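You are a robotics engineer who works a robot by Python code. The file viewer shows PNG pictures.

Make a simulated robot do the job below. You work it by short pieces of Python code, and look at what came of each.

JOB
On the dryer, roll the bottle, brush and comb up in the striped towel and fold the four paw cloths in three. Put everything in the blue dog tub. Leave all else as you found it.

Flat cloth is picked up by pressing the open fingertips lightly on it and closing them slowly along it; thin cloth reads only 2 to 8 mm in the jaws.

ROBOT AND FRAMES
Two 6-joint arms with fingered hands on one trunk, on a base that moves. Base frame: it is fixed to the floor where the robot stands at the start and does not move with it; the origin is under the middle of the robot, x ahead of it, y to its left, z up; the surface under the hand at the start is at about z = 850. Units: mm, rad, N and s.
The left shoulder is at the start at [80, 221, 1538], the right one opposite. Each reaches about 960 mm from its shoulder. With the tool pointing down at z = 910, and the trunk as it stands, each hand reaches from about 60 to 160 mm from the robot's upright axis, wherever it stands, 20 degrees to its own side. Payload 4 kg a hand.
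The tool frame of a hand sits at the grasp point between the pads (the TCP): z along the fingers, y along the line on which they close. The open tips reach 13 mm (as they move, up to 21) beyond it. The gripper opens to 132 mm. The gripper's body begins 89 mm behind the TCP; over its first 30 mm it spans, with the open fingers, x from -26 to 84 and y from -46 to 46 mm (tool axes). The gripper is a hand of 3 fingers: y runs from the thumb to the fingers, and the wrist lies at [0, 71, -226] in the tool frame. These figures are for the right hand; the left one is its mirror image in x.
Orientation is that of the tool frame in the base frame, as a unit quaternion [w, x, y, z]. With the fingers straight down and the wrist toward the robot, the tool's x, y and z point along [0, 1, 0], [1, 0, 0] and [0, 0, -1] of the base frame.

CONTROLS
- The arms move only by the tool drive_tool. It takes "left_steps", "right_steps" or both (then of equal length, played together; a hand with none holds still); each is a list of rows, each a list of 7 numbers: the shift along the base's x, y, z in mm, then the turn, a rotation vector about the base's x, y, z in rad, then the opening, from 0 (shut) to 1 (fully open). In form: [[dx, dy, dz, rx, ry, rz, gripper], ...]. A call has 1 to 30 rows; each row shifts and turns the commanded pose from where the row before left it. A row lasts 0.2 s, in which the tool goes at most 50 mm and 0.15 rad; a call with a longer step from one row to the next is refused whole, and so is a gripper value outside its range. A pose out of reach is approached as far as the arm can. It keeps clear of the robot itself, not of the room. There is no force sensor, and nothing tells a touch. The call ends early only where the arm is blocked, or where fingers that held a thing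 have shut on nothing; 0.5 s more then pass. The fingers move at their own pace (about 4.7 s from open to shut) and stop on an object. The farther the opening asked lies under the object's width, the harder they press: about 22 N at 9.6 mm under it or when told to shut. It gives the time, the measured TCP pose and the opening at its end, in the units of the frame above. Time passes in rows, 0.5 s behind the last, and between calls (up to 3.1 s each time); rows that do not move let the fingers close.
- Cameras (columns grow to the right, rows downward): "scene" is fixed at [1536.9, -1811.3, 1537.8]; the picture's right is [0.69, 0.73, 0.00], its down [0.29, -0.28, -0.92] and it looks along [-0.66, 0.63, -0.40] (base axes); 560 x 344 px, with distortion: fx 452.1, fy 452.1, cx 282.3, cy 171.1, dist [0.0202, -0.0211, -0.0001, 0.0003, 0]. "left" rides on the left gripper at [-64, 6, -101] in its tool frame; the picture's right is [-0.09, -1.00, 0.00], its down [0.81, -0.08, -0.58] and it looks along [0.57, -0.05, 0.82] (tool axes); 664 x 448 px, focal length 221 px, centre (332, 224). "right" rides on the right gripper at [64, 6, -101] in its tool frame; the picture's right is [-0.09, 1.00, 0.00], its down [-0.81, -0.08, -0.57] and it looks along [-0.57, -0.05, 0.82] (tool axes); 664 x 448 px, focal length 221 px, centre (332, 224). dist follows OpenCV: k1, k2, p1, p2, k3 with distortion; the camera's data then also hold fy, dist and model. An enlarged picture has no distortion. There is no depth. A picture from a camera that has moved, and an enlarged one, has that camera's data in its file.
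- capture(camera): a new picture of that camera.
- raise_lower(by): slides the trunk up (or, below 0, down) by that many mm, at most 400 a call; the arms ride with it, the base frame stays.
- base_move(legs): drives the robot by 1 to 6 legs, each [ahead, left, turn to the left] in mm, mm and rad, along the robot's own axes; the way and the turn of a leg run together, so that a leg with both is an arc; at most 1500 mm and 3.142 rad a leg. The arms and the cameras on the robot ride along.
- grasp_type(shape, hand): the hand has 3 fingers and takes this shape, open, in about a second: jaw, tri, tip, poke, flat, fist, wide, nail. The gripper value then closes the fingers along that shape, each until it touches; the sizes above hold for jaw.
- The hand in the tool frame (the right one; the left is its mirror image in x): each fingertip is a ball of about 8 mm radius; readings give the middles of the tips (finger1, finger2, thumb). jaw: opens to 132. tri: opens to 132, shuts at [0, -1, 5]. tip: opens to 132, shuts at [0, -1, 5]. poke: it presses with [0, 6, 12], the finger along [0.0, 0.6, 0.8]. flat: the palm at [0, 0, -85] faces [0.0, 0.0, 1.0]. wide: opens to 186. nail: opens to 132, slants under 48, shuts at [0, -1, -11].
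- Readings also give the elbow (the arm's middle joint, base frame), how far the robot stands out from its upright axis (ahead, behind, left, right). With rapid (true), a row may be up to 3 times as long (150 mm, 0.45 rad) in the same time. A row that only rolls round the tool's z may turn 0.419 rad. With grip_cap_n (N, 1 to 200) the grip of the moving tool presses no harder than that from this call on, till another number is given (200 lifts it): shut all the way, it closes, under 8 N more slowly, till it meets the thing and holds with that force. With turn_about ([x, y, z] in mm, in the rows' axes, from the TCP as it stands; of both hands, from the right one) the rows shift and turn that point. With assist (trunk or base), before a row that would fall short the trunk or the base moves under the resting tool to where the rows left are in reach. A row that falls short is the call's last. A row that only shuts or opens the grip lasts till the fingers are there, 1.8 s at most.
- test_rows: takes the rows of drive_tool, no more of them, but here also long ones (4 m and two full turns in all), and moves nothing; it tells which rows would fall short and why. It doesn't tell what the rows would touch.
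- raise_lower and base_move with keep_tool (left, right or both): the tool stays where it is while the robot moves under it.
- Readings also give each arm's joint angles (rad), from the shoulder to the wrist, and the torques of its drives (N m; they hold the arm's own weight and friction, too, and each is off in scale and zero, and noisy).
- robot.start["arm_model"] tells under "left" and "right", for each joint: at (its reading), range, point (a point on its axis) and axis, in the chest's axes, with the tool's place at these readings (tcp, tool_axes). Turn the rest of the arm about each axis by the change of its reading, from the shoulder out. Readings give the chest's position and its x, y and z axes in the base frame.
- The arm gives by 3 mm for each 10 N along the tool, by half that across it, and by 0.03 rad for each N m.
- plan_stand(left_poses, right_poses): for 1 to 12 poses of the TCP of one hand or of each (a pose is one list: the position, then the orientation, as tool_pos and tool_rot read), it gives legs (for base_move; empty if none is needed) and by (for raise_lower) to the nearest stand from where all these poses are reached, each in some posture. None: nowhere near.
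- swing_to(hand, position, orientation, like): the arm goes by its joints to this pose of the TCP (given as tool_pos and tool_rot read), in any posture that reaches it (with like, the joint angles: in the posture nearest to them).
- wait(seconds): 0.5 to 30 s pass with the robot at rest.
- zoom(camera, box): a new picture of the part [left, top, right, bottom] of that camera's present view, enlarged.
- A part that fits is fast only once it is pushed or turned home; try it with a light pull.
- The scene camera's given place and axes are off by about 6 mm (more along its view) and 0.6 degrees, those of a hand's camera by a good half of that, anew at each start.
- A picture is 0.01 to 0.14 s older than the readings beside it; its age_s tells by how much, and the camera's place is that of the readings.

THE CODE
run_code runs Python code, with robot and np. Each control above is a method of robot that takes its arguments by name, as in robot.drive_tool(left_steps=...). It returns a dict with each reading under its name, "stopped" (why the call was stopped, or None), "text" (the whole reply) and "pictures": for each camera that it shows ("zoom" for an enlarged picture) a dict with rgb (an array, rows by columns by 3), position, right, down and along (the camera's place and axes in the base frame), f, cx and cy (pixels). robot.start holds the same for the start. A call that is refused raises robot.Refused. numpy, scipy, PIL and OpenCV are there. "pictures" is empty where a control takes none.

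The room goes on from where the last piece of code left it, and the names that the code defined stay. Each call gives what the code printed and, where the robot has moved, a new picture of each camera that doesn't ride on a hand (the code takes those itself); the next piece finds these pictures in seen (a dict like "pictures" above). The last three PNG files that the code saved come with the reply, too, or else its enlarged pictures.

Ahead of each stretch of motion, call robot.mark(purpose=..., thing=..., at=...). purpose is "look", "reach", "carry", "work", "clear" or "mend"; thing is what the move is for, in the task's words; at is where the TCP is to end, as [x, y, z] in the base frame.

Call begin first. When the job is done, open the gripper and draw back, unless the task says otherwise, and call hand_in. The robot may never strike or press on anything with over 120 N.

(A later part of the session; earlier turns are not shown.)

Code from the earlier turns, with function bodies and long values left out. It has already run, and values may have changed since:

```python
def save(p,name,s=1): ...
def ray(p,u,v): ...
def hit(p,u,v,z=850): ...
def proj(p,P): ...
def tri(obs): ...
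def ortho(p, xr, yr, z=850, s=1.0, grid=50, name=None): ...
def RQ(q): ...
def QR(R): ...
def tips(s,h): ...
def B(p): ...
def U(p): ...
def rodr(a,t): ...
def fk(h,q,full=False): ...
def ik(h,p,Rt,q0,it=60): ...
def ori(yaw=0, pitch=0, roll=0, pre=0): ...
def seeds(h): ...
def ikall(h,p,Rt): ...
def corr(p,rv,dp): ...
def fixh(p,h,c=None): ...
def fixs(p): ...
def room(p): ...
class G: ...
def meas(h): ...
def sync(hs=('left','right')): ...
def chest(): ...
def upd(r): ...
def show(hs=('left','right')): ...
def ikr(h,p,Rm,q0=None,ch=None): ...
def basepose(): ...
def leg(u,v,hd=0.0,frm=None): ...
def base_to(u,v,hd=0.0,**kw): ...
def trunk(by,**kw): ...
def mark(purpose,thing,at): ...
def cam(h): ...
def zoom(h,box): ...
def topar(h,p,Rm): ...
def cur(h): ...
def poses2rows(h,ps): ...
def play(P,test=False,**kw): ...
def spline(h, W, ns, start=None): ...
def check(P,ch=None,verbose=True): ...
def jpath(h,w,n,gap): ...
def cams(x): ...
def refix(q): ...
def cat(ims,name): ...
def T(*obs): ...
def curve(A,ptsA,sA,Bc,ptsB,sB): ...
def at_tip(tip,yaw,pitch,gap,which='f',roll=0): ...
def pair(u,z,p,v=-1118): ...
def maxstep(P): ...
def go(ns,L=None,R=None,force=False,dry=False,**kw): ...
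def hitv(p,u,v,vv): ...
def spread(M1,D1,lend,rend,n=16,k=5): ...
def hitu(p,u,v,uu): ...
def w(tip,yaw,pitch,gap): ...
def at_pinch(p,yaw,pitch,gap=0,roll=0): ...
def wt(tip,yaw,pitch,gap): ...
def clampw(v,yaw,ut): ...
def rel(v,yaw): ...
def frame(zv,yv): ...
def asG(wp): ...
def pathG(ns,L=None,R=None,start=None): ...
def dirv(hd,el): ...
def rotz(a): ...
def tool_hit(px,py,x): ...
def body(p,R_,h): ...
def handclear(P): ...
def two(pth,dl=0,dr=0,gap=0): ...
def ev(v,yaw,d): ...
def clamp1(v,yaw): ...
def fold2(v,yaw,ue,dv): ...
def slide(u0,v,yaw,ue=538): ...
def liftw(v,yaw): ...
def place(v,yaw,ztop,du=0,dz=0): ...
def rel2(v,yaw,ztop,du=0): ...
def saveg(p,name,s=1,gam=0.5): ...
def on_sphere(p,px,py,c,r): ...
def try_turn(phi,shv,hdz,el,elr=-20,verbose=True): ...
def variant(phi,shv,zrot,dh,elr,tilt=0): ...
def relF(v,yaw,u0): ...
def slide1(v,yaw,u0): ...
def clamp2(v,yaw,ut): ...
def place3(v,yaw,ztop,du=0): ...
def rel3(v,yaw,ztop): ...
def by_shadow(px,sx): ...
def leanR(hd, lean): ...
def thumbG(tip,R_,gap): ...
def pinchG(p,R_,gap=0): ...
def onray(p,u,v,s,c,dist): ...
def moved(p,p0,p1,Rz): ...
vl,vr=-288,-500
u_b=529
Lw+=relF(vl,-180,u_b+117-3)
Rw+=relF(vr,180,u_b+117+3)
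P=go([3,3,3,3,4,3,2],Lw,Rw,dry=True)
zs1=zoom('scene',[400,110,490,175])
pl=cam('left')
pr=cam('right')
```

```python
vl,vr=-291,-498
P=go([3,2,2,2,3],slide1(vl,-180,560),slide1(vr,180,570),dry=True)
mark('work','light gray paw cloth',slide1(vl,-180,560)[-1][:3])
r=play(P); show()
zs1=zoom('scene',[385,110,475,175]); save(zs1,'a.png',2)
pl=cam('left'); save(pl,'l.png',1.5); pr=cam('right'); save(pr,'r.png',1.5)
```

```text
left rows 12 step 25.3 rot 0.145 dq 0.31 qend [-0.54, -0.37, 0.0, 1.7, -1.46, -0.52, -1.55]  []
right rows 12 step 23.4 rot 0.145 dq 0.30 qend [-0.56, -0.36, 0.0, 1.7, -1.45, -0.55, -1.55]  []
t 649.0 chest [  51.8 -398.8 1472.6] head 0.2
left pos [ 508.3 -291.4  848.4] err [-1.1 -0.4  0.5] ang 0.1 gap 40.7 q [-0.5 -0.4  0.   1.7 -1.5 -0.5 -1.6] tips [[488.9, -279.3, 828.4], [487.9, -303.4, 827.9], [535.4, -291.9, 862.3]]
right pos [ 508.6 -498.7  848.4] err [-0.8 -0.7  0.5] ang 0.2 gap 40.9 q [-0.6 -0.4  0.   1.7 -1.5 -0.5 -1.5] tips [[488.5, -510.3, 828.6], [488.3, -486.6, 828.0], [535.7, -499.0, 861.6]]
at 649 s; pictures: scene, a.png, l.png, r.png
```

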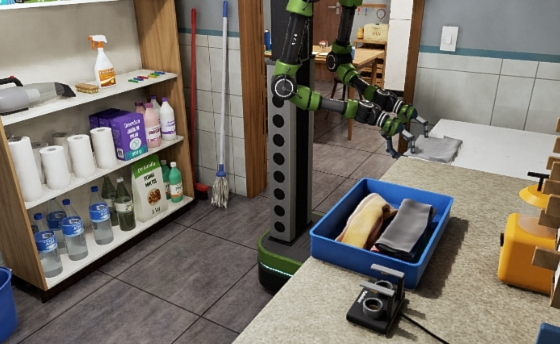

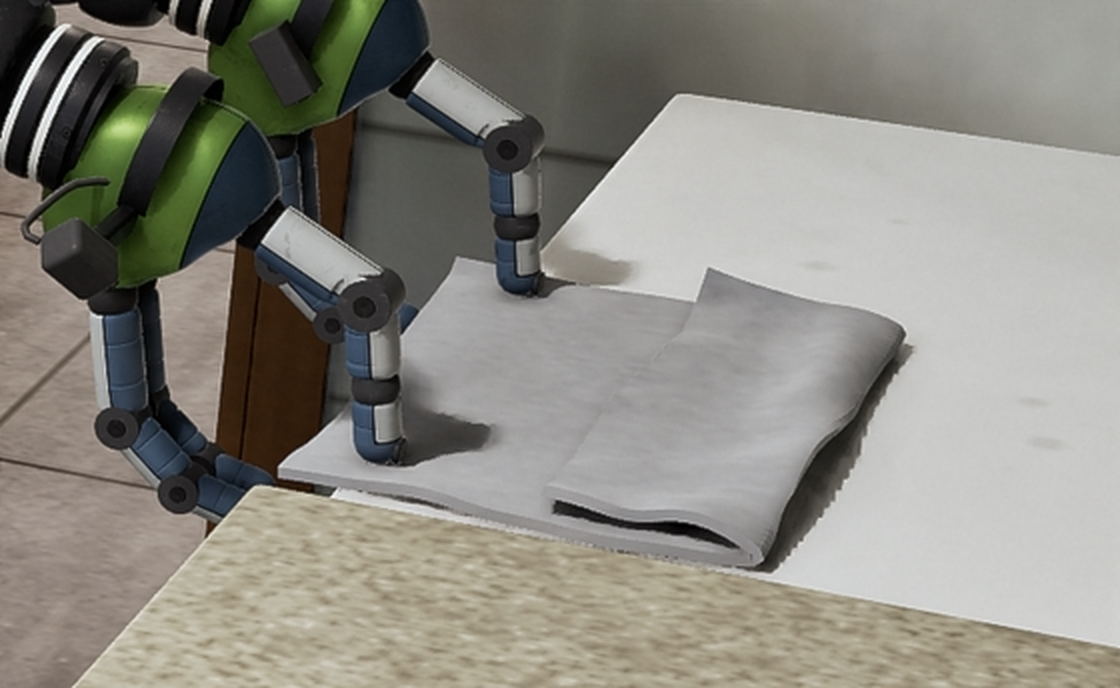

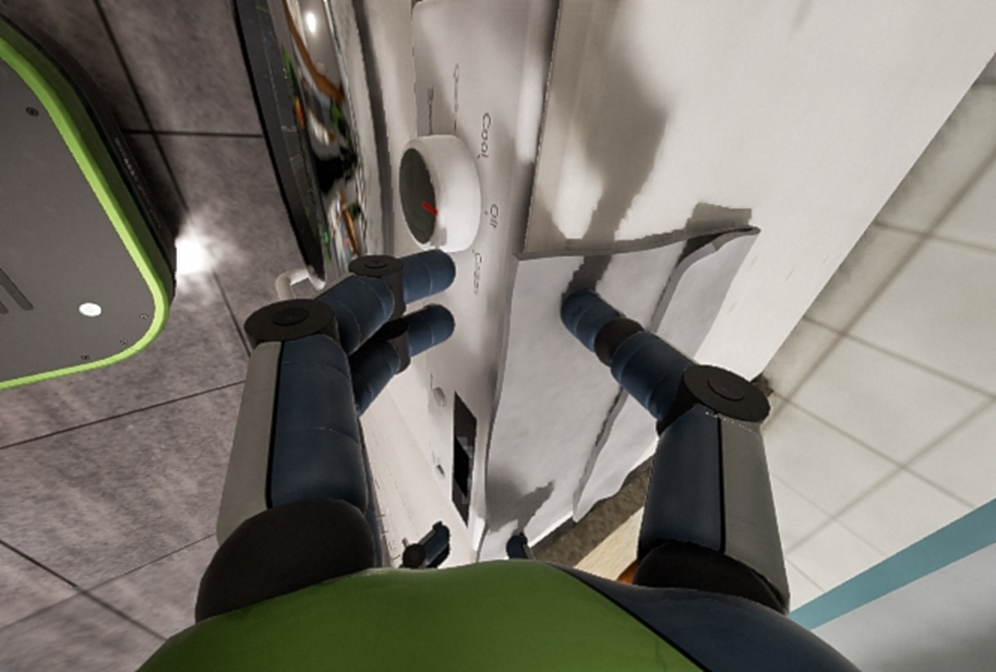

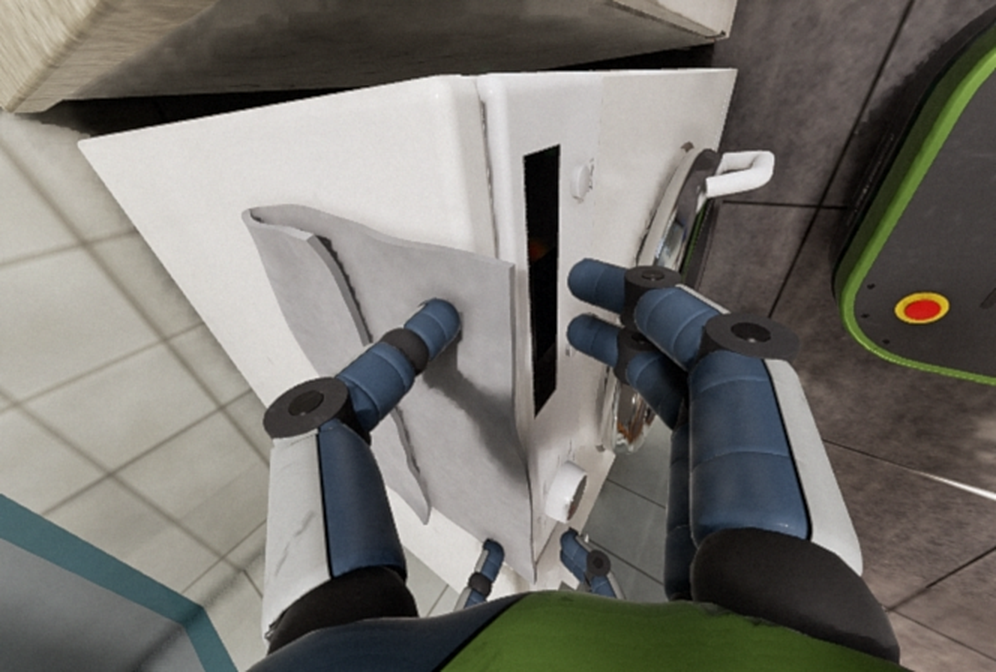

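```python
nl=T((zs1,456,258,2),(pl,516,256,1.5)); nr=T((zs1,279,468,2),(pr,513,264,1.5)); fl=T((zs1,906,333,2),(pl,760,231,1.5)); fr=T((zs1,765,555,2),(pr,242,212,1.5))
print(nl,nr,fl,fr)
if abs(nl[0]-500)<7 and abs(nr[0]-500)<7:
    P=go([3,2,4],clamp2(vl,-180,535),clamp2(vr,180,535),dry=True)
    mark('reach','light gray paw cloth near edge',clamp2(vl,-180,535)[-1][:3])
    r=play(P,grip_cap_n=12); show()
    zs1=zoom('scene',[385,110,475,175]); save(zs1,'a.png',2)
    zl1=zoom('left',[250,130,430,290]); save(zl1,'l.png',1.2); zr1=zoom('right',[250,130,430,290]); save(zr1,'r.png',1.2)
```

```text
[ 502.6 -265.5  854.9    0.7] [ 505.5 -522.3  853.3    0.8] [ 683.1 -275.9  858.7    0.2] [ 682.2 -527.6  858.4    0.8]
left rows 9 step 4.7 rot 0.067 dq 0.19 qend [-0.51, -0.35, 0.0, 1.72, -1.47, -0.5, -1.56]  []
right rows 9 step 4.7 rot 0.067 dq 0.18 qend [-0.54, -0.35, 0.0, 1.72, -1.46, -0.53, -1.56]  []
t 651.2 chest [  52.1 -398.6 1472.6] head 0.2
left pos [ 522.2 -291.3  863.8] err [-0.8 -0.3 -0.2] ang 0.2 gap 6.2 q [-0.5 -0.4  0.   1.7 -1.5 -0.5 -1.5] tips [[516.6, -279.0, 854.1], [518.0, -303.2, 855.4], [530.5, -291.4, 867.3]]
right pos [ 522.6 -498.6  863.8] err [-0.4 -0.6 -0.2] ang 0.1 gap 6.8 q [-0.5 -0.4  0.   1.7 -1.5 -0.5 -1.5] tips [[518.2, -510.7, 856.3], [517.5, -486.8, 854.4], [529.3, -498.2, 866.9]]
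at 651 s; pictures: scene, a.png, l.png, r.png
```

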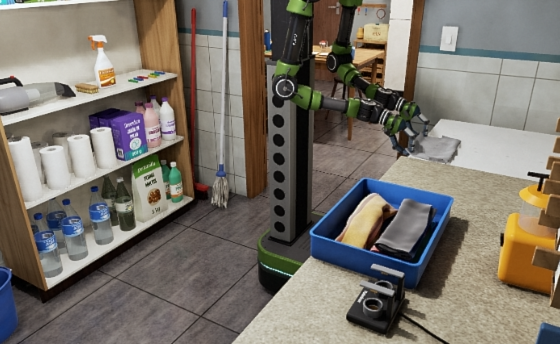

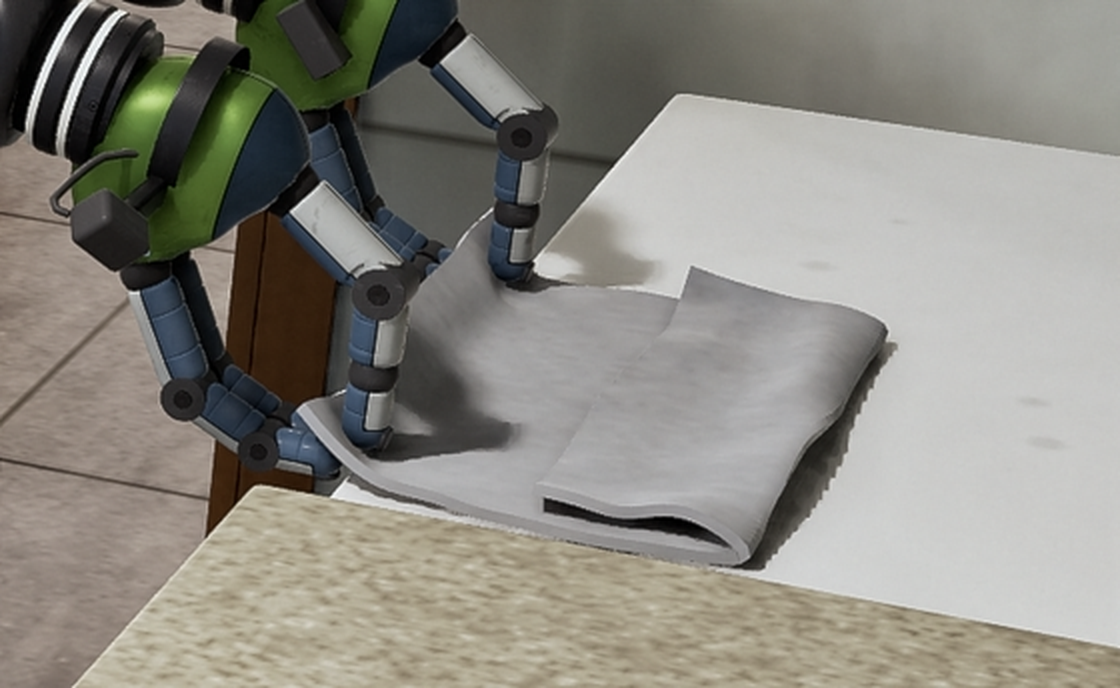

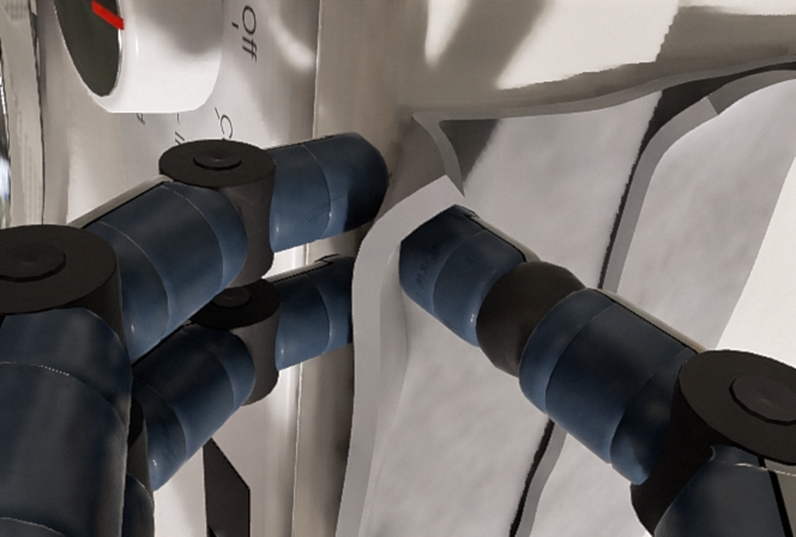

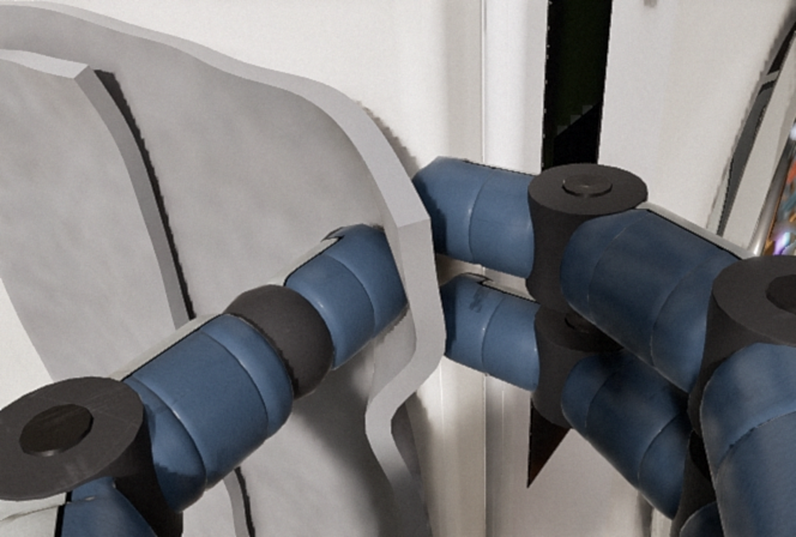

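```python
print(hit(zs1,888/2,330/2,858.5),hit(zs1,750/2,553/2,858.5))
P=go([3,2,2,2,3,4,3,2],fold2(vl,-180,648,-1),fold2(vr,180,648,-1),dry=True)
mark('work','light gray paw cloth',fold2(vl,-180,648,0)[4][:3])
r=play(P); show()
zs1=zoom('scene',[400,110,490,175]); save(zs1,'a.png',2)
pl=cam('left'); save(pl,'l.png',1.5); pr=cam('right'); save(pr,'r.png',1.5)
```

```text
[ 676.2 -276.   858.5] [ 677.3 -530.5  858.5]
left rows 29 step 12.8 rot 0.113 dq 0.28 qend [-0.24, 0.28, 0.0, 1.39, -0.21, -0.93, -2.84]  []
right rows 29 step 12.8 rot 0.113 dq 0.27 qend [-0.25, 0.28, 0.0, 1.39, -0.22, -0.94, -2.83]  []
t 657.6 chest [  55.  -398.7 1472.6] head 0.2
left pos [ 684.  -292.2  901.1] err [-0.6 -0.2 -0.3] ang 0.1 gap 53.5 q [-0.2  0.3  0.   1.4 -0.2 -0.9 -2.8] tips [[649.3, -280.9, 892.8], [649.5, -304.3, 894.0], [720.7, -291.7, 899.7]]
right pos [ 684.4 -499.   901. ] err [-0.1 -0.  -0.4] ang 0.3 gap 53.9 q [-0.2  0.3  0.   1.4 -0.2 -0.9 -2.8] tips [[650.1, -510.9, 893.9], [650.6, -486.5, 893.7], [720.4, -499.1, 898.8]]
at 658 s; pictures: scene, a.png, l.png, r.png
```

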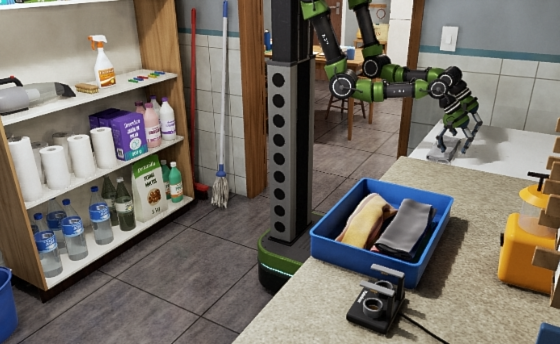

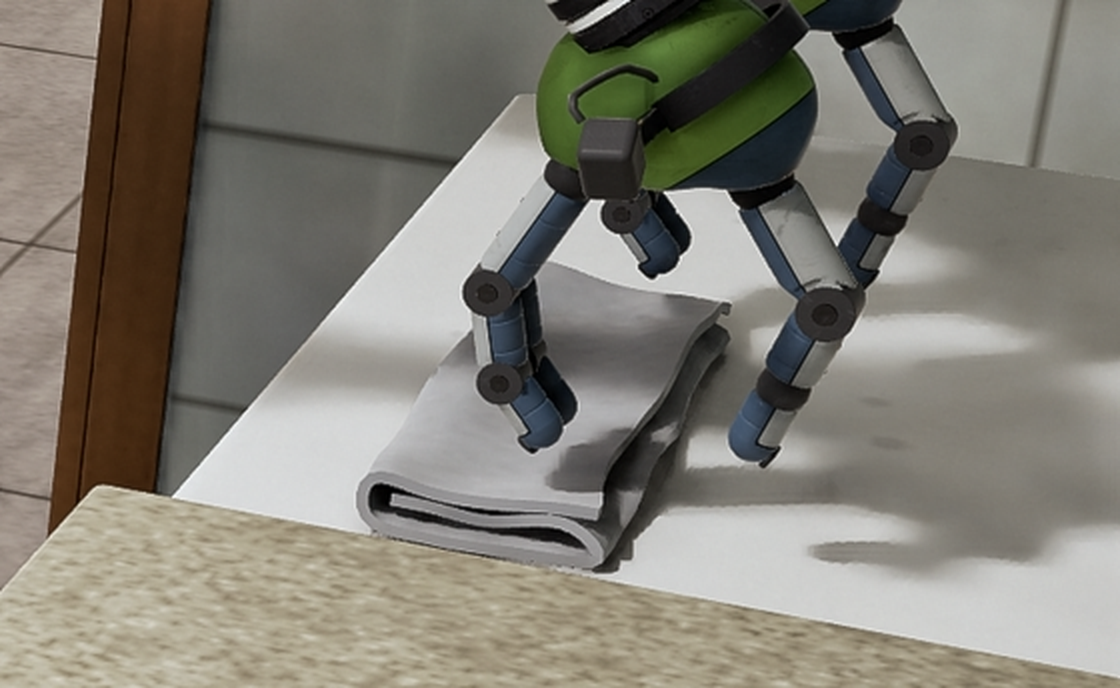

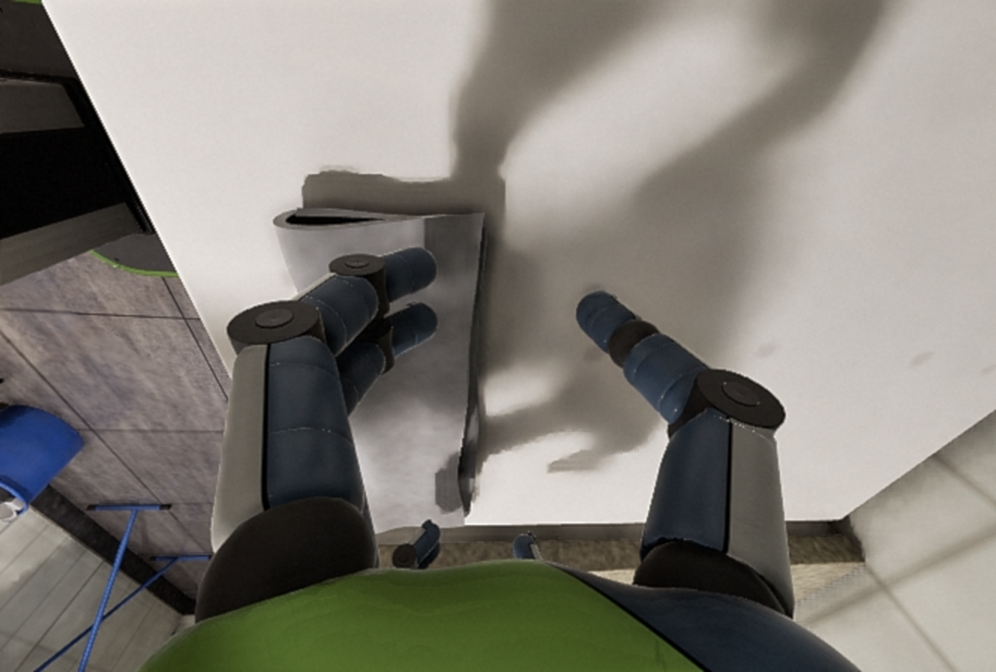

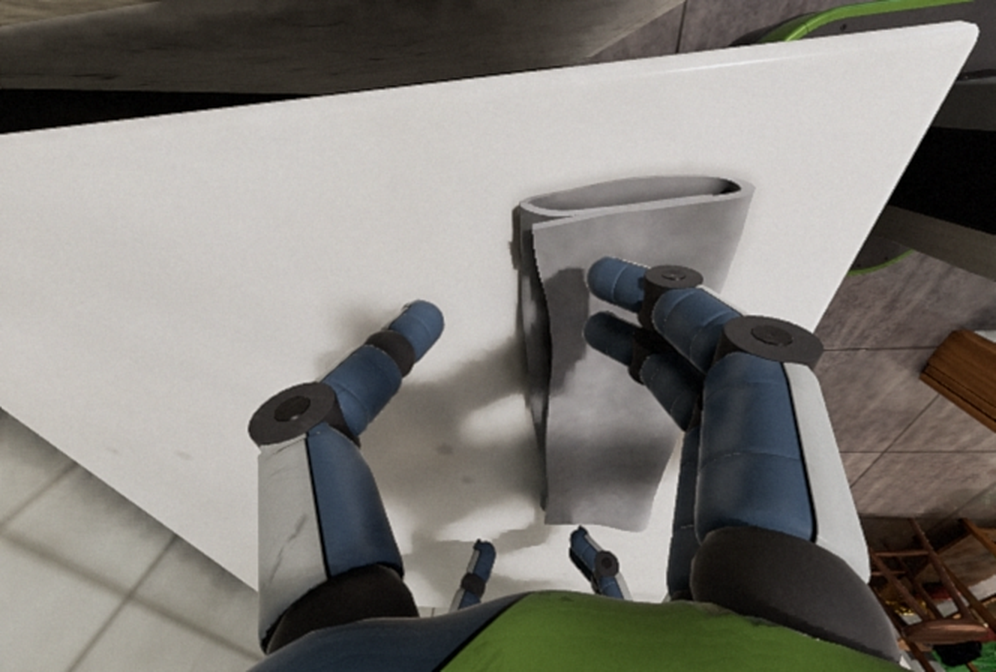

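```python
print('near fold right',T((zs1,356,502,2),(pr,754,187,1.5)))
print('near fold left',hit(pl,274/1.5,221/1.5,864).round(1), T((pl,274,221,1.5),(pr,646,528,1.5)))
print('top edge left',T((zs1,730,305,2),(pl,485,213,1.5)))
print('top edge right',T((zs1,602,506,2),(pr,533,224,1.5)))
print('far fold right',T((zs1,606,555,2),(pr,519,207,1.5)))
```

```text
near fold right [ 592.7 -528.5  861.1    1.3]
near fold left [ 588.5 -276.7  864. ] [ 593.2 -274.2  871.1    0.7]
top edge left [ 673.4 -266.4  865.4    0. ]
top edge right [ 676.9 -524.5  874.3    0.5]
far fold right [ 681.7 -527.   857.3    0.1]
at 658 s; pictures: none, as the robot has not moved
```

```python
vl,vr=-309,-487
P=go([2,2,2,3,3,3],slide(633,vl,-180),slide(636.5,vr,180),dry=True); print(handclear(P).min())
mark('reach','folded light gray paw cloth',slide(633,vl,-180)[-1][:3])
r=play(P); show()
zs1=zoom('scene',[385,110,475,175]); save(zs1,'a.png',2)
pl=cam('left'); save(pl,'l.png',1.5); pr=cam('right'); save(pr,'r.png',1.5)
```

```text
left rows 15 step 30.5 rot 0.114 dq 0.31 qend [-0.59, -0.35, 0.0, 1.74, -1.28, -0.58, -1.72]  []
right rows 15 step 28.0 rot 0.114 dq 0.30 qend [-0.59, -0.35, 0.0, 1.74, -1.28, -0.59, -1.71]  []
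54.0
t 661.3 chest [  52.2 -398.7 1472.6] head 0.2
left pos [ 505.3 -308.8  854.1] err [-1.3  0.2 -0. ] ang 0.3 gap 51.9 q [-0.6 -0.4  0.   1.7 -1.3 -0.6 -1.7] tips [[479.3, -296.9, 831.5], [479.5, -321.6, 830.8], [536.9, -308.7, 869.3]]
right pos [ 506.3 -487.2  854.2] err [-0.3 -0.2  0.1] ang 0.3 gap 52.8 q [-0.6 -0.4  0.   1.7 -1.3 -0.6 -1.7] tips [[480.9, -498.9, 832.2], [480.1, -475.6, 832.1], [538.9, -487.3, 869.3]]
at 661 s; pictures: scene, a.png, l.png, r.png
```

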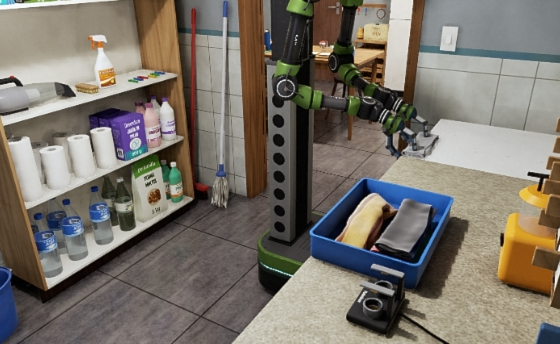

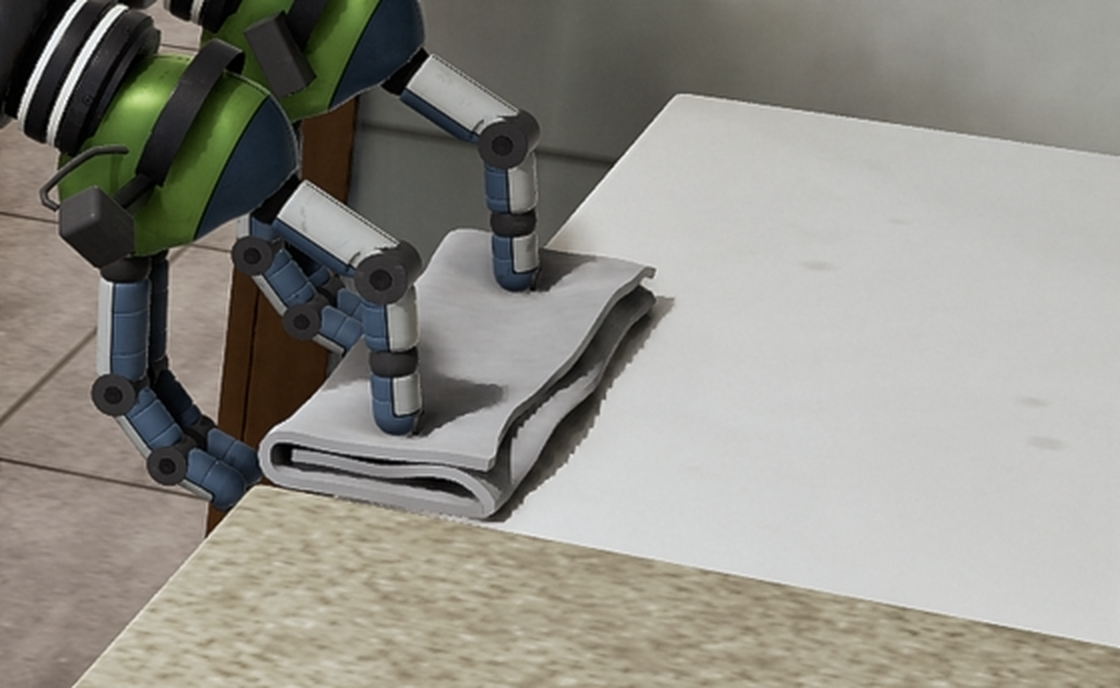

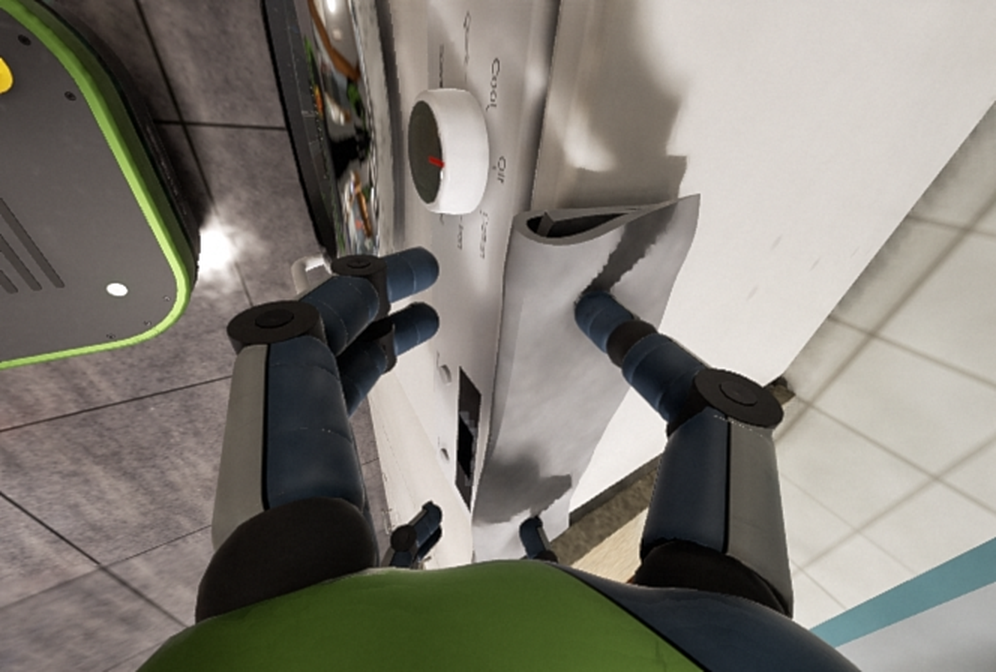

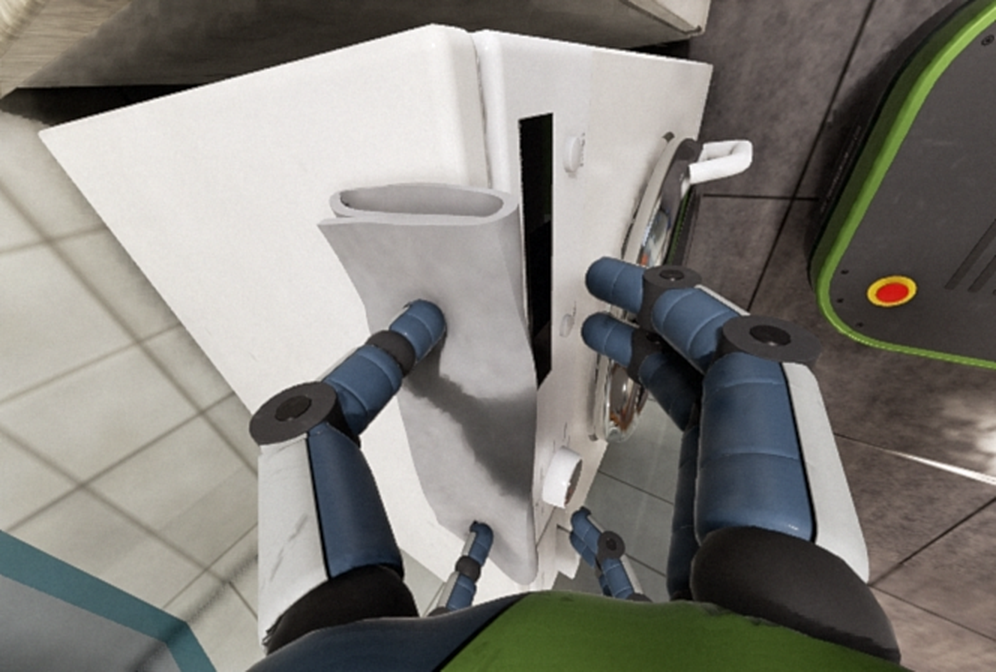

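```python
print('near fold right',T((zs1,259,455,2),(pr,517,205,1.5)))
P=go([3,3,3,4],clampw(vl,-180,535),clampw(vr,180,535),dry=True)
mark('reach','folded light gray paw cloth',clampw(vl,-180,535)[-1][:3])
r=play(P,grip_cap_n=10); show()
zs1=zoom('scene',[385,110,475,175]); save(zs1,'a.png',2)
zl1=zoom('left',[230,110,450,300]); save(zl1,'l.png',1.2); zr1=zoom('right',[230,110,450,300]); save(zr1,'r.png',1.2)
```

```text
near fold right [ 499.6 -529.1  860.2    0.3]
left rows 13 step 3.4 rot 0.058 dq 0.16 qend [-0.64, -0.34, 0.0, 1.59, -1.93, -0.69, -1.1]  []
right rows 13 step 3.4 rot 0.058 dq 0.15 qend [-0.64, -0.35, 0.0, 1.59, -1.92, -0.69, -1.1]  []
t 665.0 chest [  52.  -398.7 1472.6] head 0.2
left pos [ 520.9 -309.2  864.2] err [-0.4 -0.2 -0.1] ang 0.3 gap 11.7 q [-0.6 -0.4  0.   1.6 -1.9 -0.7 -1.1] tips [[516.1, -297.8, 852.1], [517.6, -321.5, 854.1], [531.0, -309.8, 870.1]]
right pos [ 521.1 -487.5  864. ] err [-0.1 -0.5 -0.3] ang 0.3 gap 13.2 q [-0.6 -0.4  0.   1.6 -1.9 -0.7 -1.1] tips [[515.7, -499.1, 852.2], [516.3, -475.7, 853.7], [531.6, -487.9, 871.5]]
at 665 s; pictures: scene, a.png, l.png, r.png
```

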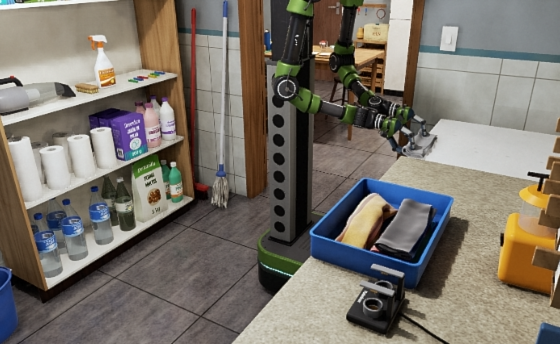

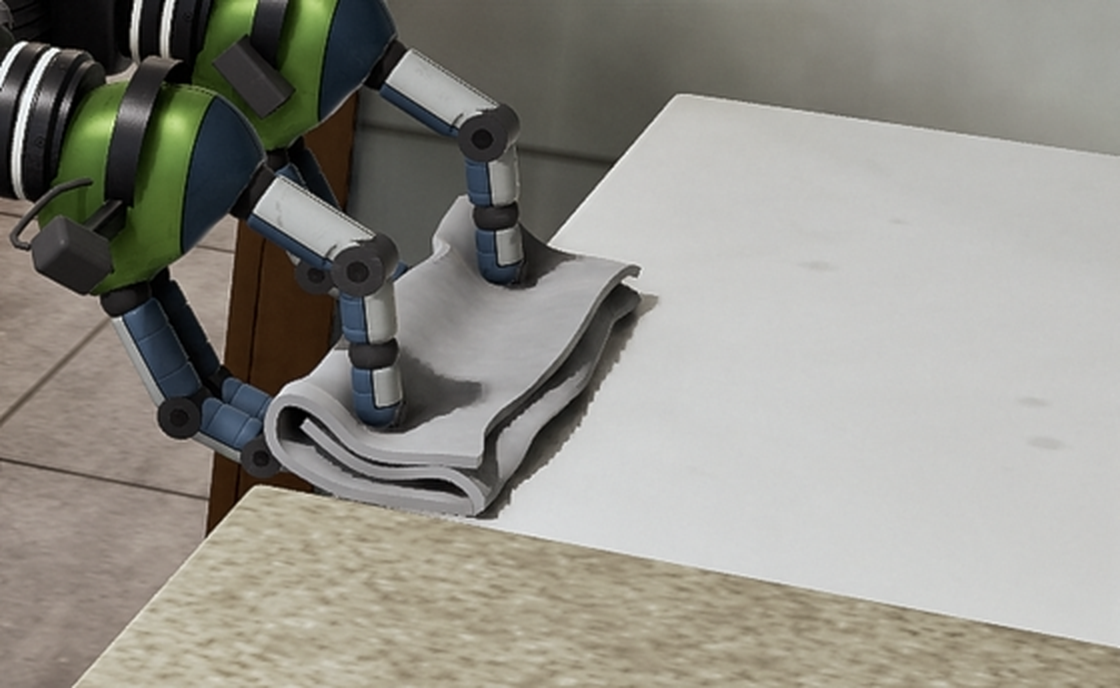

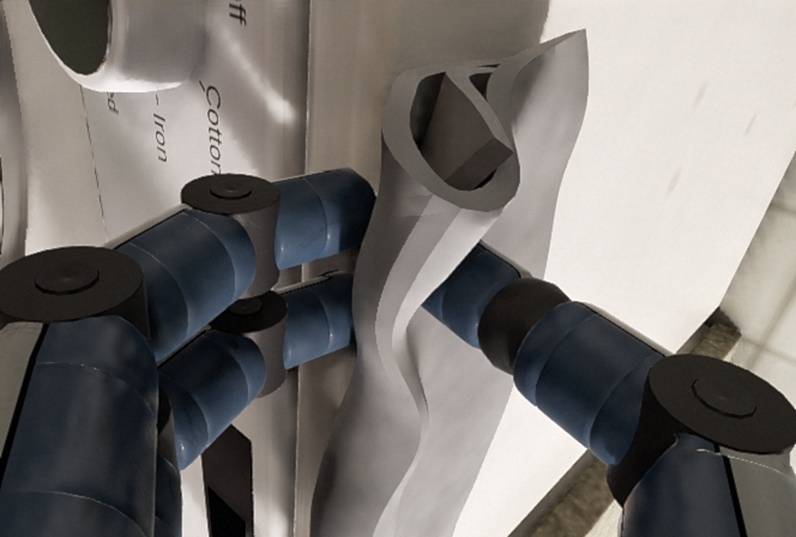

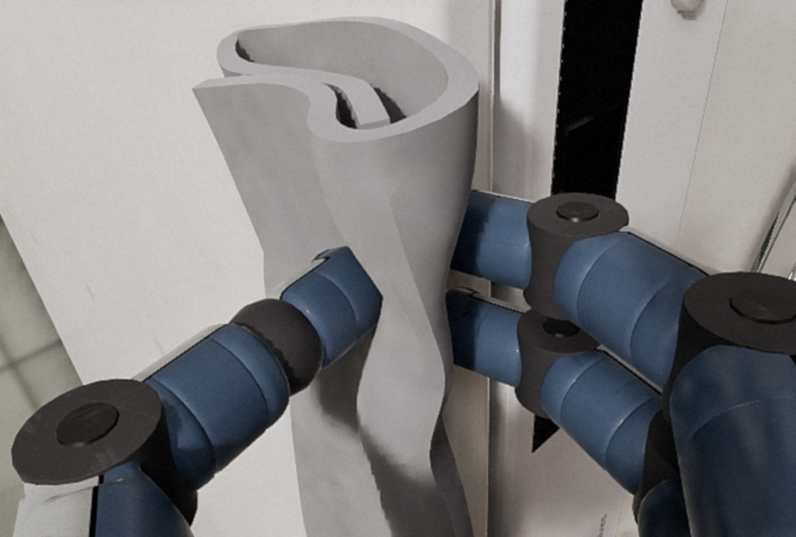

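```python
P=go([3,4,4],liftw(vl,-180),liftw(vr,180),dry=True)
mark('carry','folded light gray paw cloth',[670,vl,1060])
r=play(P); show()
zs1=zoom('scene',[430,60,520,140]); save(zs1,'a.png',2)
zl1=zoom('left',[230,90,450,300]); save(zl1,'l.png',1.2); zr1=zoom('right',[230,90,450,300]); save(zr1,'r.png',1.2)
```

```text
left rows 11 step 34.9 rot 0.000 dq 0.17 qend [-0.39, -0.06, 0.0, 1.92, -0.89, -0.5, -2.3]  []
right rows 11 step 34.9 rot 0.000 dq 0.17 qend [-0.38, -0.07, 0.0, 1.93, -0.9, -0.5, -2.3]  []
t 667.9 chest [  53.2 -398.7 1472.6] head 0.2
left pos [ 668.8 -309.1 1060. ] err [-1.2 -0.1 -0. ] ang 0.3 gap 11.7 q [-0.4 -0.1  0.   1.9 -0.9 -0.5 -2.3] tips [[664.1, -297.7, 1047.9], [665.5, -321.4, 1049.8], [678.9, -309.8, 1066.0]]
right pos [ 670.1 -487.5 1059.7] err [ 0.1 -0.5 -0.3] ang 0.3 gap 12.5 q [-0.4 -0.1  0.   1.9 -0.9 -0.5 -2.3] tips [[665.7, -499.5, 1048.7], [665.2, -475.6, 1049.5], [680.6, -487.9, 1067.2]]
at 668 s; pictures: scene, a.png, l.png, r.png
```

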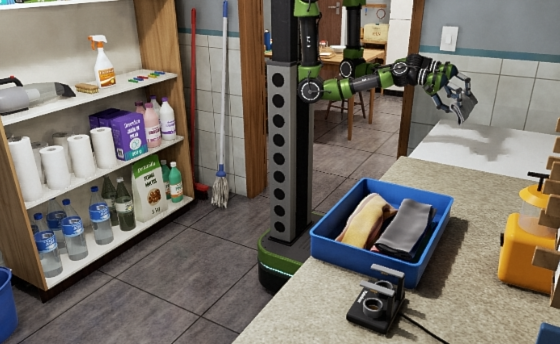

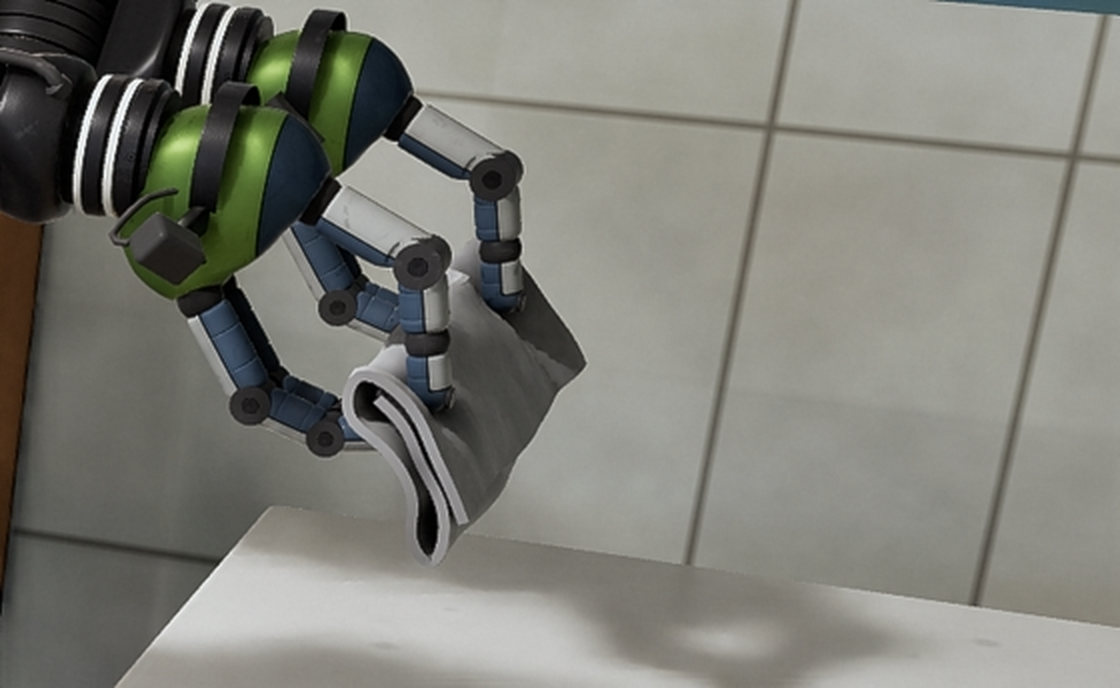

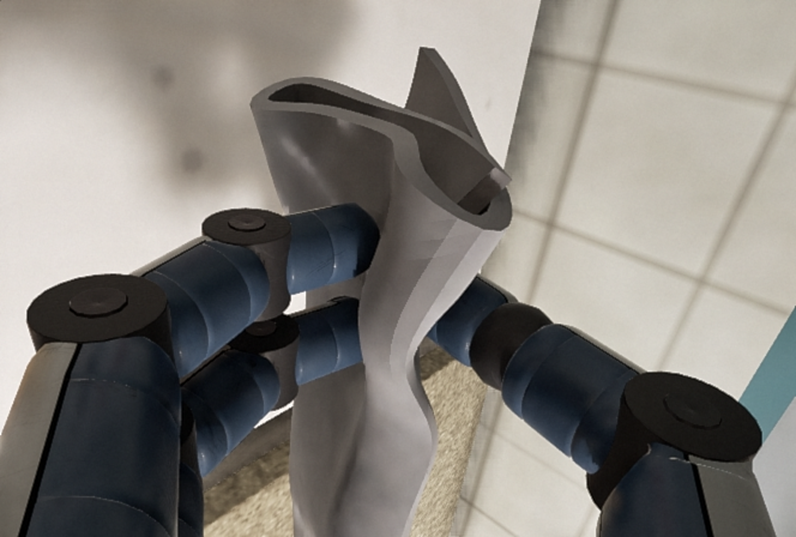

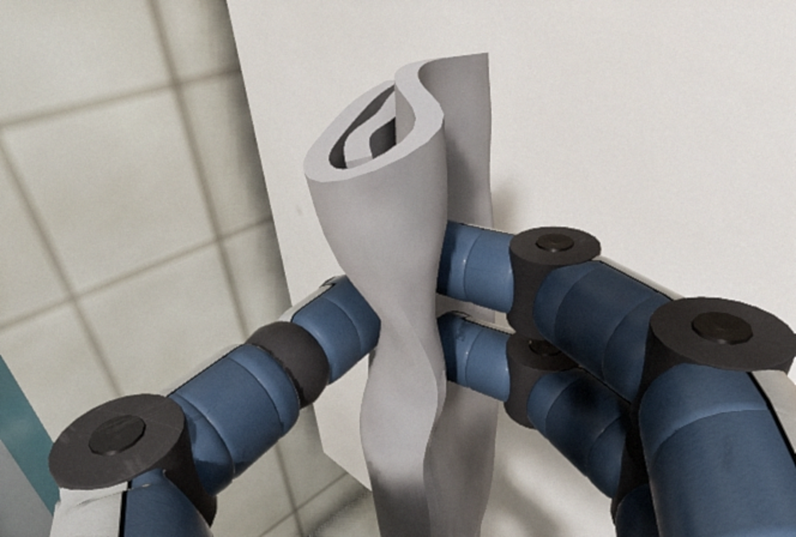

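```python
mark('carry','folded light gray paw cloth',[720,-1089,1060])
r=base_to(100,-1178,0.0); show()
zs1=zoom('scene',[330,130,490,270]); save(zs1,'a.png',2)
pl=cam('left'); save(pl,'l.png',1.5); pr=cam('right'); save(pr,'r.png',1.5)
```

```text
t 672.5 chest [  101.6 -1200.5  1472.6] head -0.4
left pos [  718.5 -1118.   1059.7] err [0. 0. 0.] ang 0.0 gap 11.7 q [-0.4 -0.1  0.   1.9 -0.9 -0.5 -2.3] tips [[713.9, -1106.6, 1047.6], [715.2, -1130.3, 1049.5], [728.6, -1118.7, 1065.7]]
right pos [  717.7 -1296.2  1059.7] err [0. 0. 0.] ang 0.0 gap 12.5 q [-0.4 -0.1  0.   1.9 -0.9 -0.5 -2.3] tips [[713.1, -1308.2, 1048.7], [712.9, -1284.3, 1049.4], [728.2, -1296.7, 1067.2]]
at 672 s; pictures: scene, a.png, l.png, r.png
```

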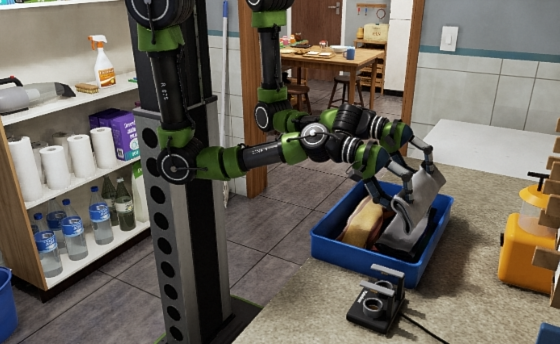

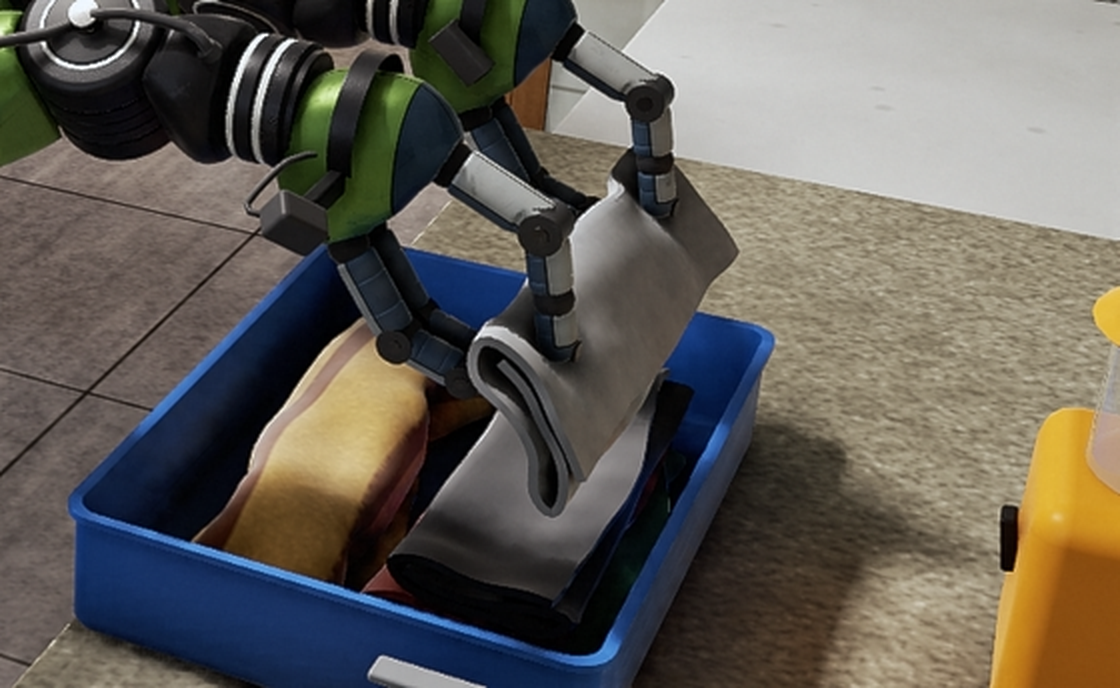

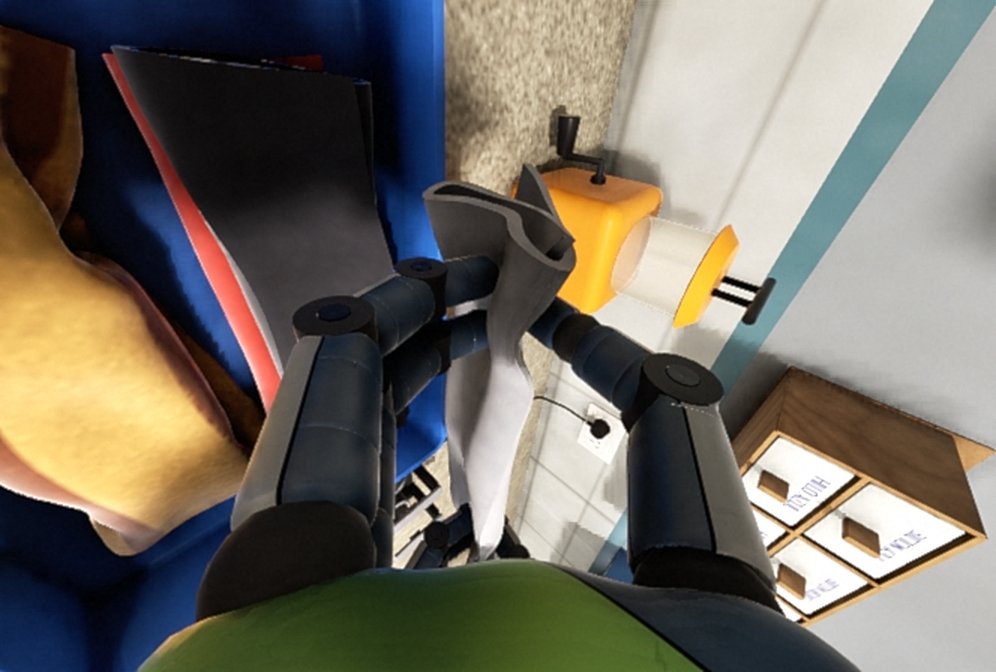

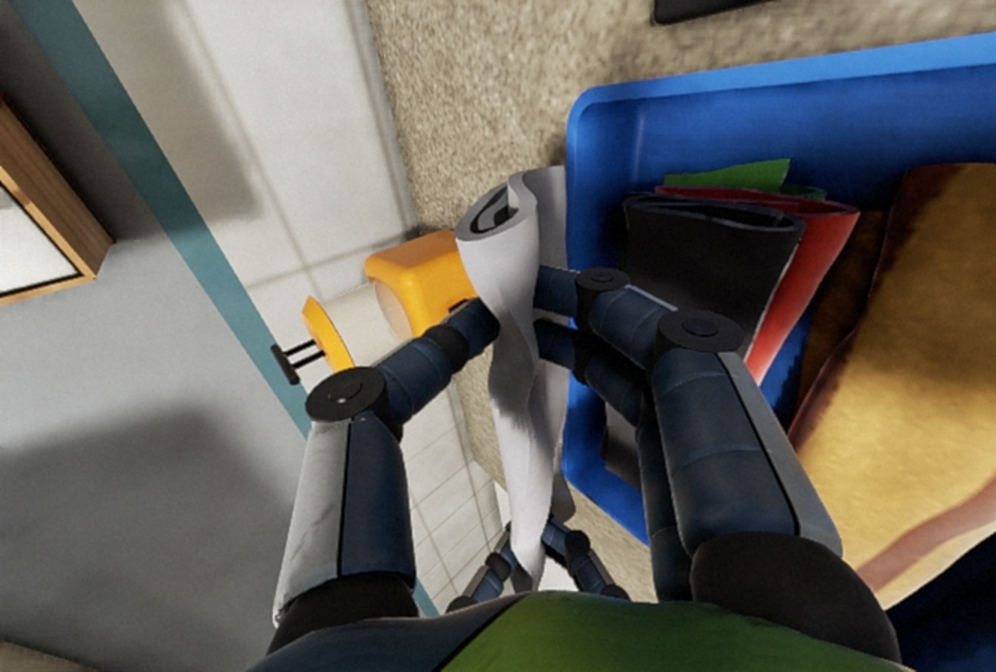

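```python
print('stack near right',T((zs1,390,565,2),(pr,804,226,1.5)))
print('stack far right',T((zs1,556,604,2),(pr,624,200,1.5)), T((zs1,578,620,2),(pr,624,203,1.5)))
print('stack far left',T((zs1,693,388,2),(pl,371,83,1.5)), T((zs1,667,370,2),(pl,357,82,1.5)))
print('stack near left',hit(pl,111/1.5,47/1.5,935).round(1))
print('band low right',T((zs1,551,517,2),(pr,565,167,1.5)))
print('band low left',hit(pl,423/1.5,195/1.5,1003).round(1), 'top flap left',T((zs1,739,252,2),(pl,528,164,1.5)))
print('tub far right rim', T((zs1,612,668,2),(pr,575,100,1.5)))
```

```text
stack near right [  664.3 -1303.2   934.1     0.9]
stack far right [  745.9 -1308.4   942.6     0.4] [  753.8 -1302.2   931.5     2.4]
stack far left [  748.5 -1052.2   931.5     1.4] [  734.7 -1052.9   940.      0. ]
stack near left [  653.2 -1050.7   935. ]
band low right [  743.5 -1334.9  1002.4     2.1]
band low left [  723.2 -1089.   1003. ] top flap left [  764.5 -1074.7  1027.2     2.2]
tub far right rim [  781.1 -1357.1   948.8     3.5]
at 672 s; pictures: none, as the robot has not moved
```

```python
print('band low left',T((pl,423,195,1.5),(pr,574,514,1.5)))
print('band low right',T((pl,455,508,1.5),(pr,565,167,1.5)))
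a_,b_=-1091,-1269; zt=939
P=go([3,3,2,2],place3(a_,-180,zt,1),place3(b_,180,zt,0),dry=True)
```

```text
band low left [  718.9 -1086.7  1011.7     1.7]
band low right [  730.5 -1339.   1017.2     0.8]
left rows 10 step 16.6 rot 0.041 dq 0.08 qend [-0.33, -0.11, 0.0, 1.8, -0.86, -0.44, -2.27]  []
right rows 10 step 16.6 rot 0.041 dq 0.08 qend [-0.45, -0.07, 0.0, 1.75, -1.0, -0.53, -2.13]  []
at 672 s; pictures: none, as the robot has not moved
```

```python
Lw=[[731,a_,zt+96,-180,47,0,0],[735,a_,zt+57,-180,47,0,0],[715,a_,zt+49,-180,45,0,0],[699,a_,zt+31,-180,40,0,0]]
Rw=[[724,b_,zt+96,180,47,0,0],[727,b_,zt+58,180,47,0,0],[712,b_,zt+48,180,45,0,0],[699,b_,zt+31,180,40,0,0]]
P=go([3,3,2,3],Lw,Rw,dry=True)
mark('carry','folded light gray paw cloth',[699,a_,zt+31])
r=play(P); show()
zs1=zoom('scene',[340,150,470,270]); save(zs1,'a.png',2)
pl=cam('left'); save(pl,'l.png',1.5); pr=cam('right'); save(pr,'r.png',1.5)
```

```text
left rows 11 step 17.1 rot 0.037 dq 0.10 qend [-0.33, -0.11, 0.0, 1.8, -0.85, -0.44, -2.28]  []
right rows 11 step 16.5 rot 0.037 dq 0.08 qend [-0.45, -0.06, 0.0, 1.75, -0.99, -0.53, -2.13]  []
t 675.1 chest [  101.6 -1201.8  1472.6] head -0.4
left pos [  699.4 -1092.4   970.1] err [ 0.4 -1.4  0.1] ang 0.3 gap 11.2 q [-0.3 -0.1  0.   1.8 -0.9 -0.4 -2.3] tips [[693.0, -1081.1, 958.7], [694.8, -1104.8, 960.5], [709.8, -1092.2, 975.4]]
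right pos [  699.2 -1269.8   970.4] err [ 0.2 -0.8  0.4] ang 0.2 gap 12.1 q [-0.5 -0.1  0.   1.8 -1.  -0.5 -2.1] tips [[693.3, -1281.9, 960.2], [693.0, -1258.0, 960.8], [710.6, -1270.2, 976.4]]
at 675 s; pictures: scene, a.png, l.png, r.png
```

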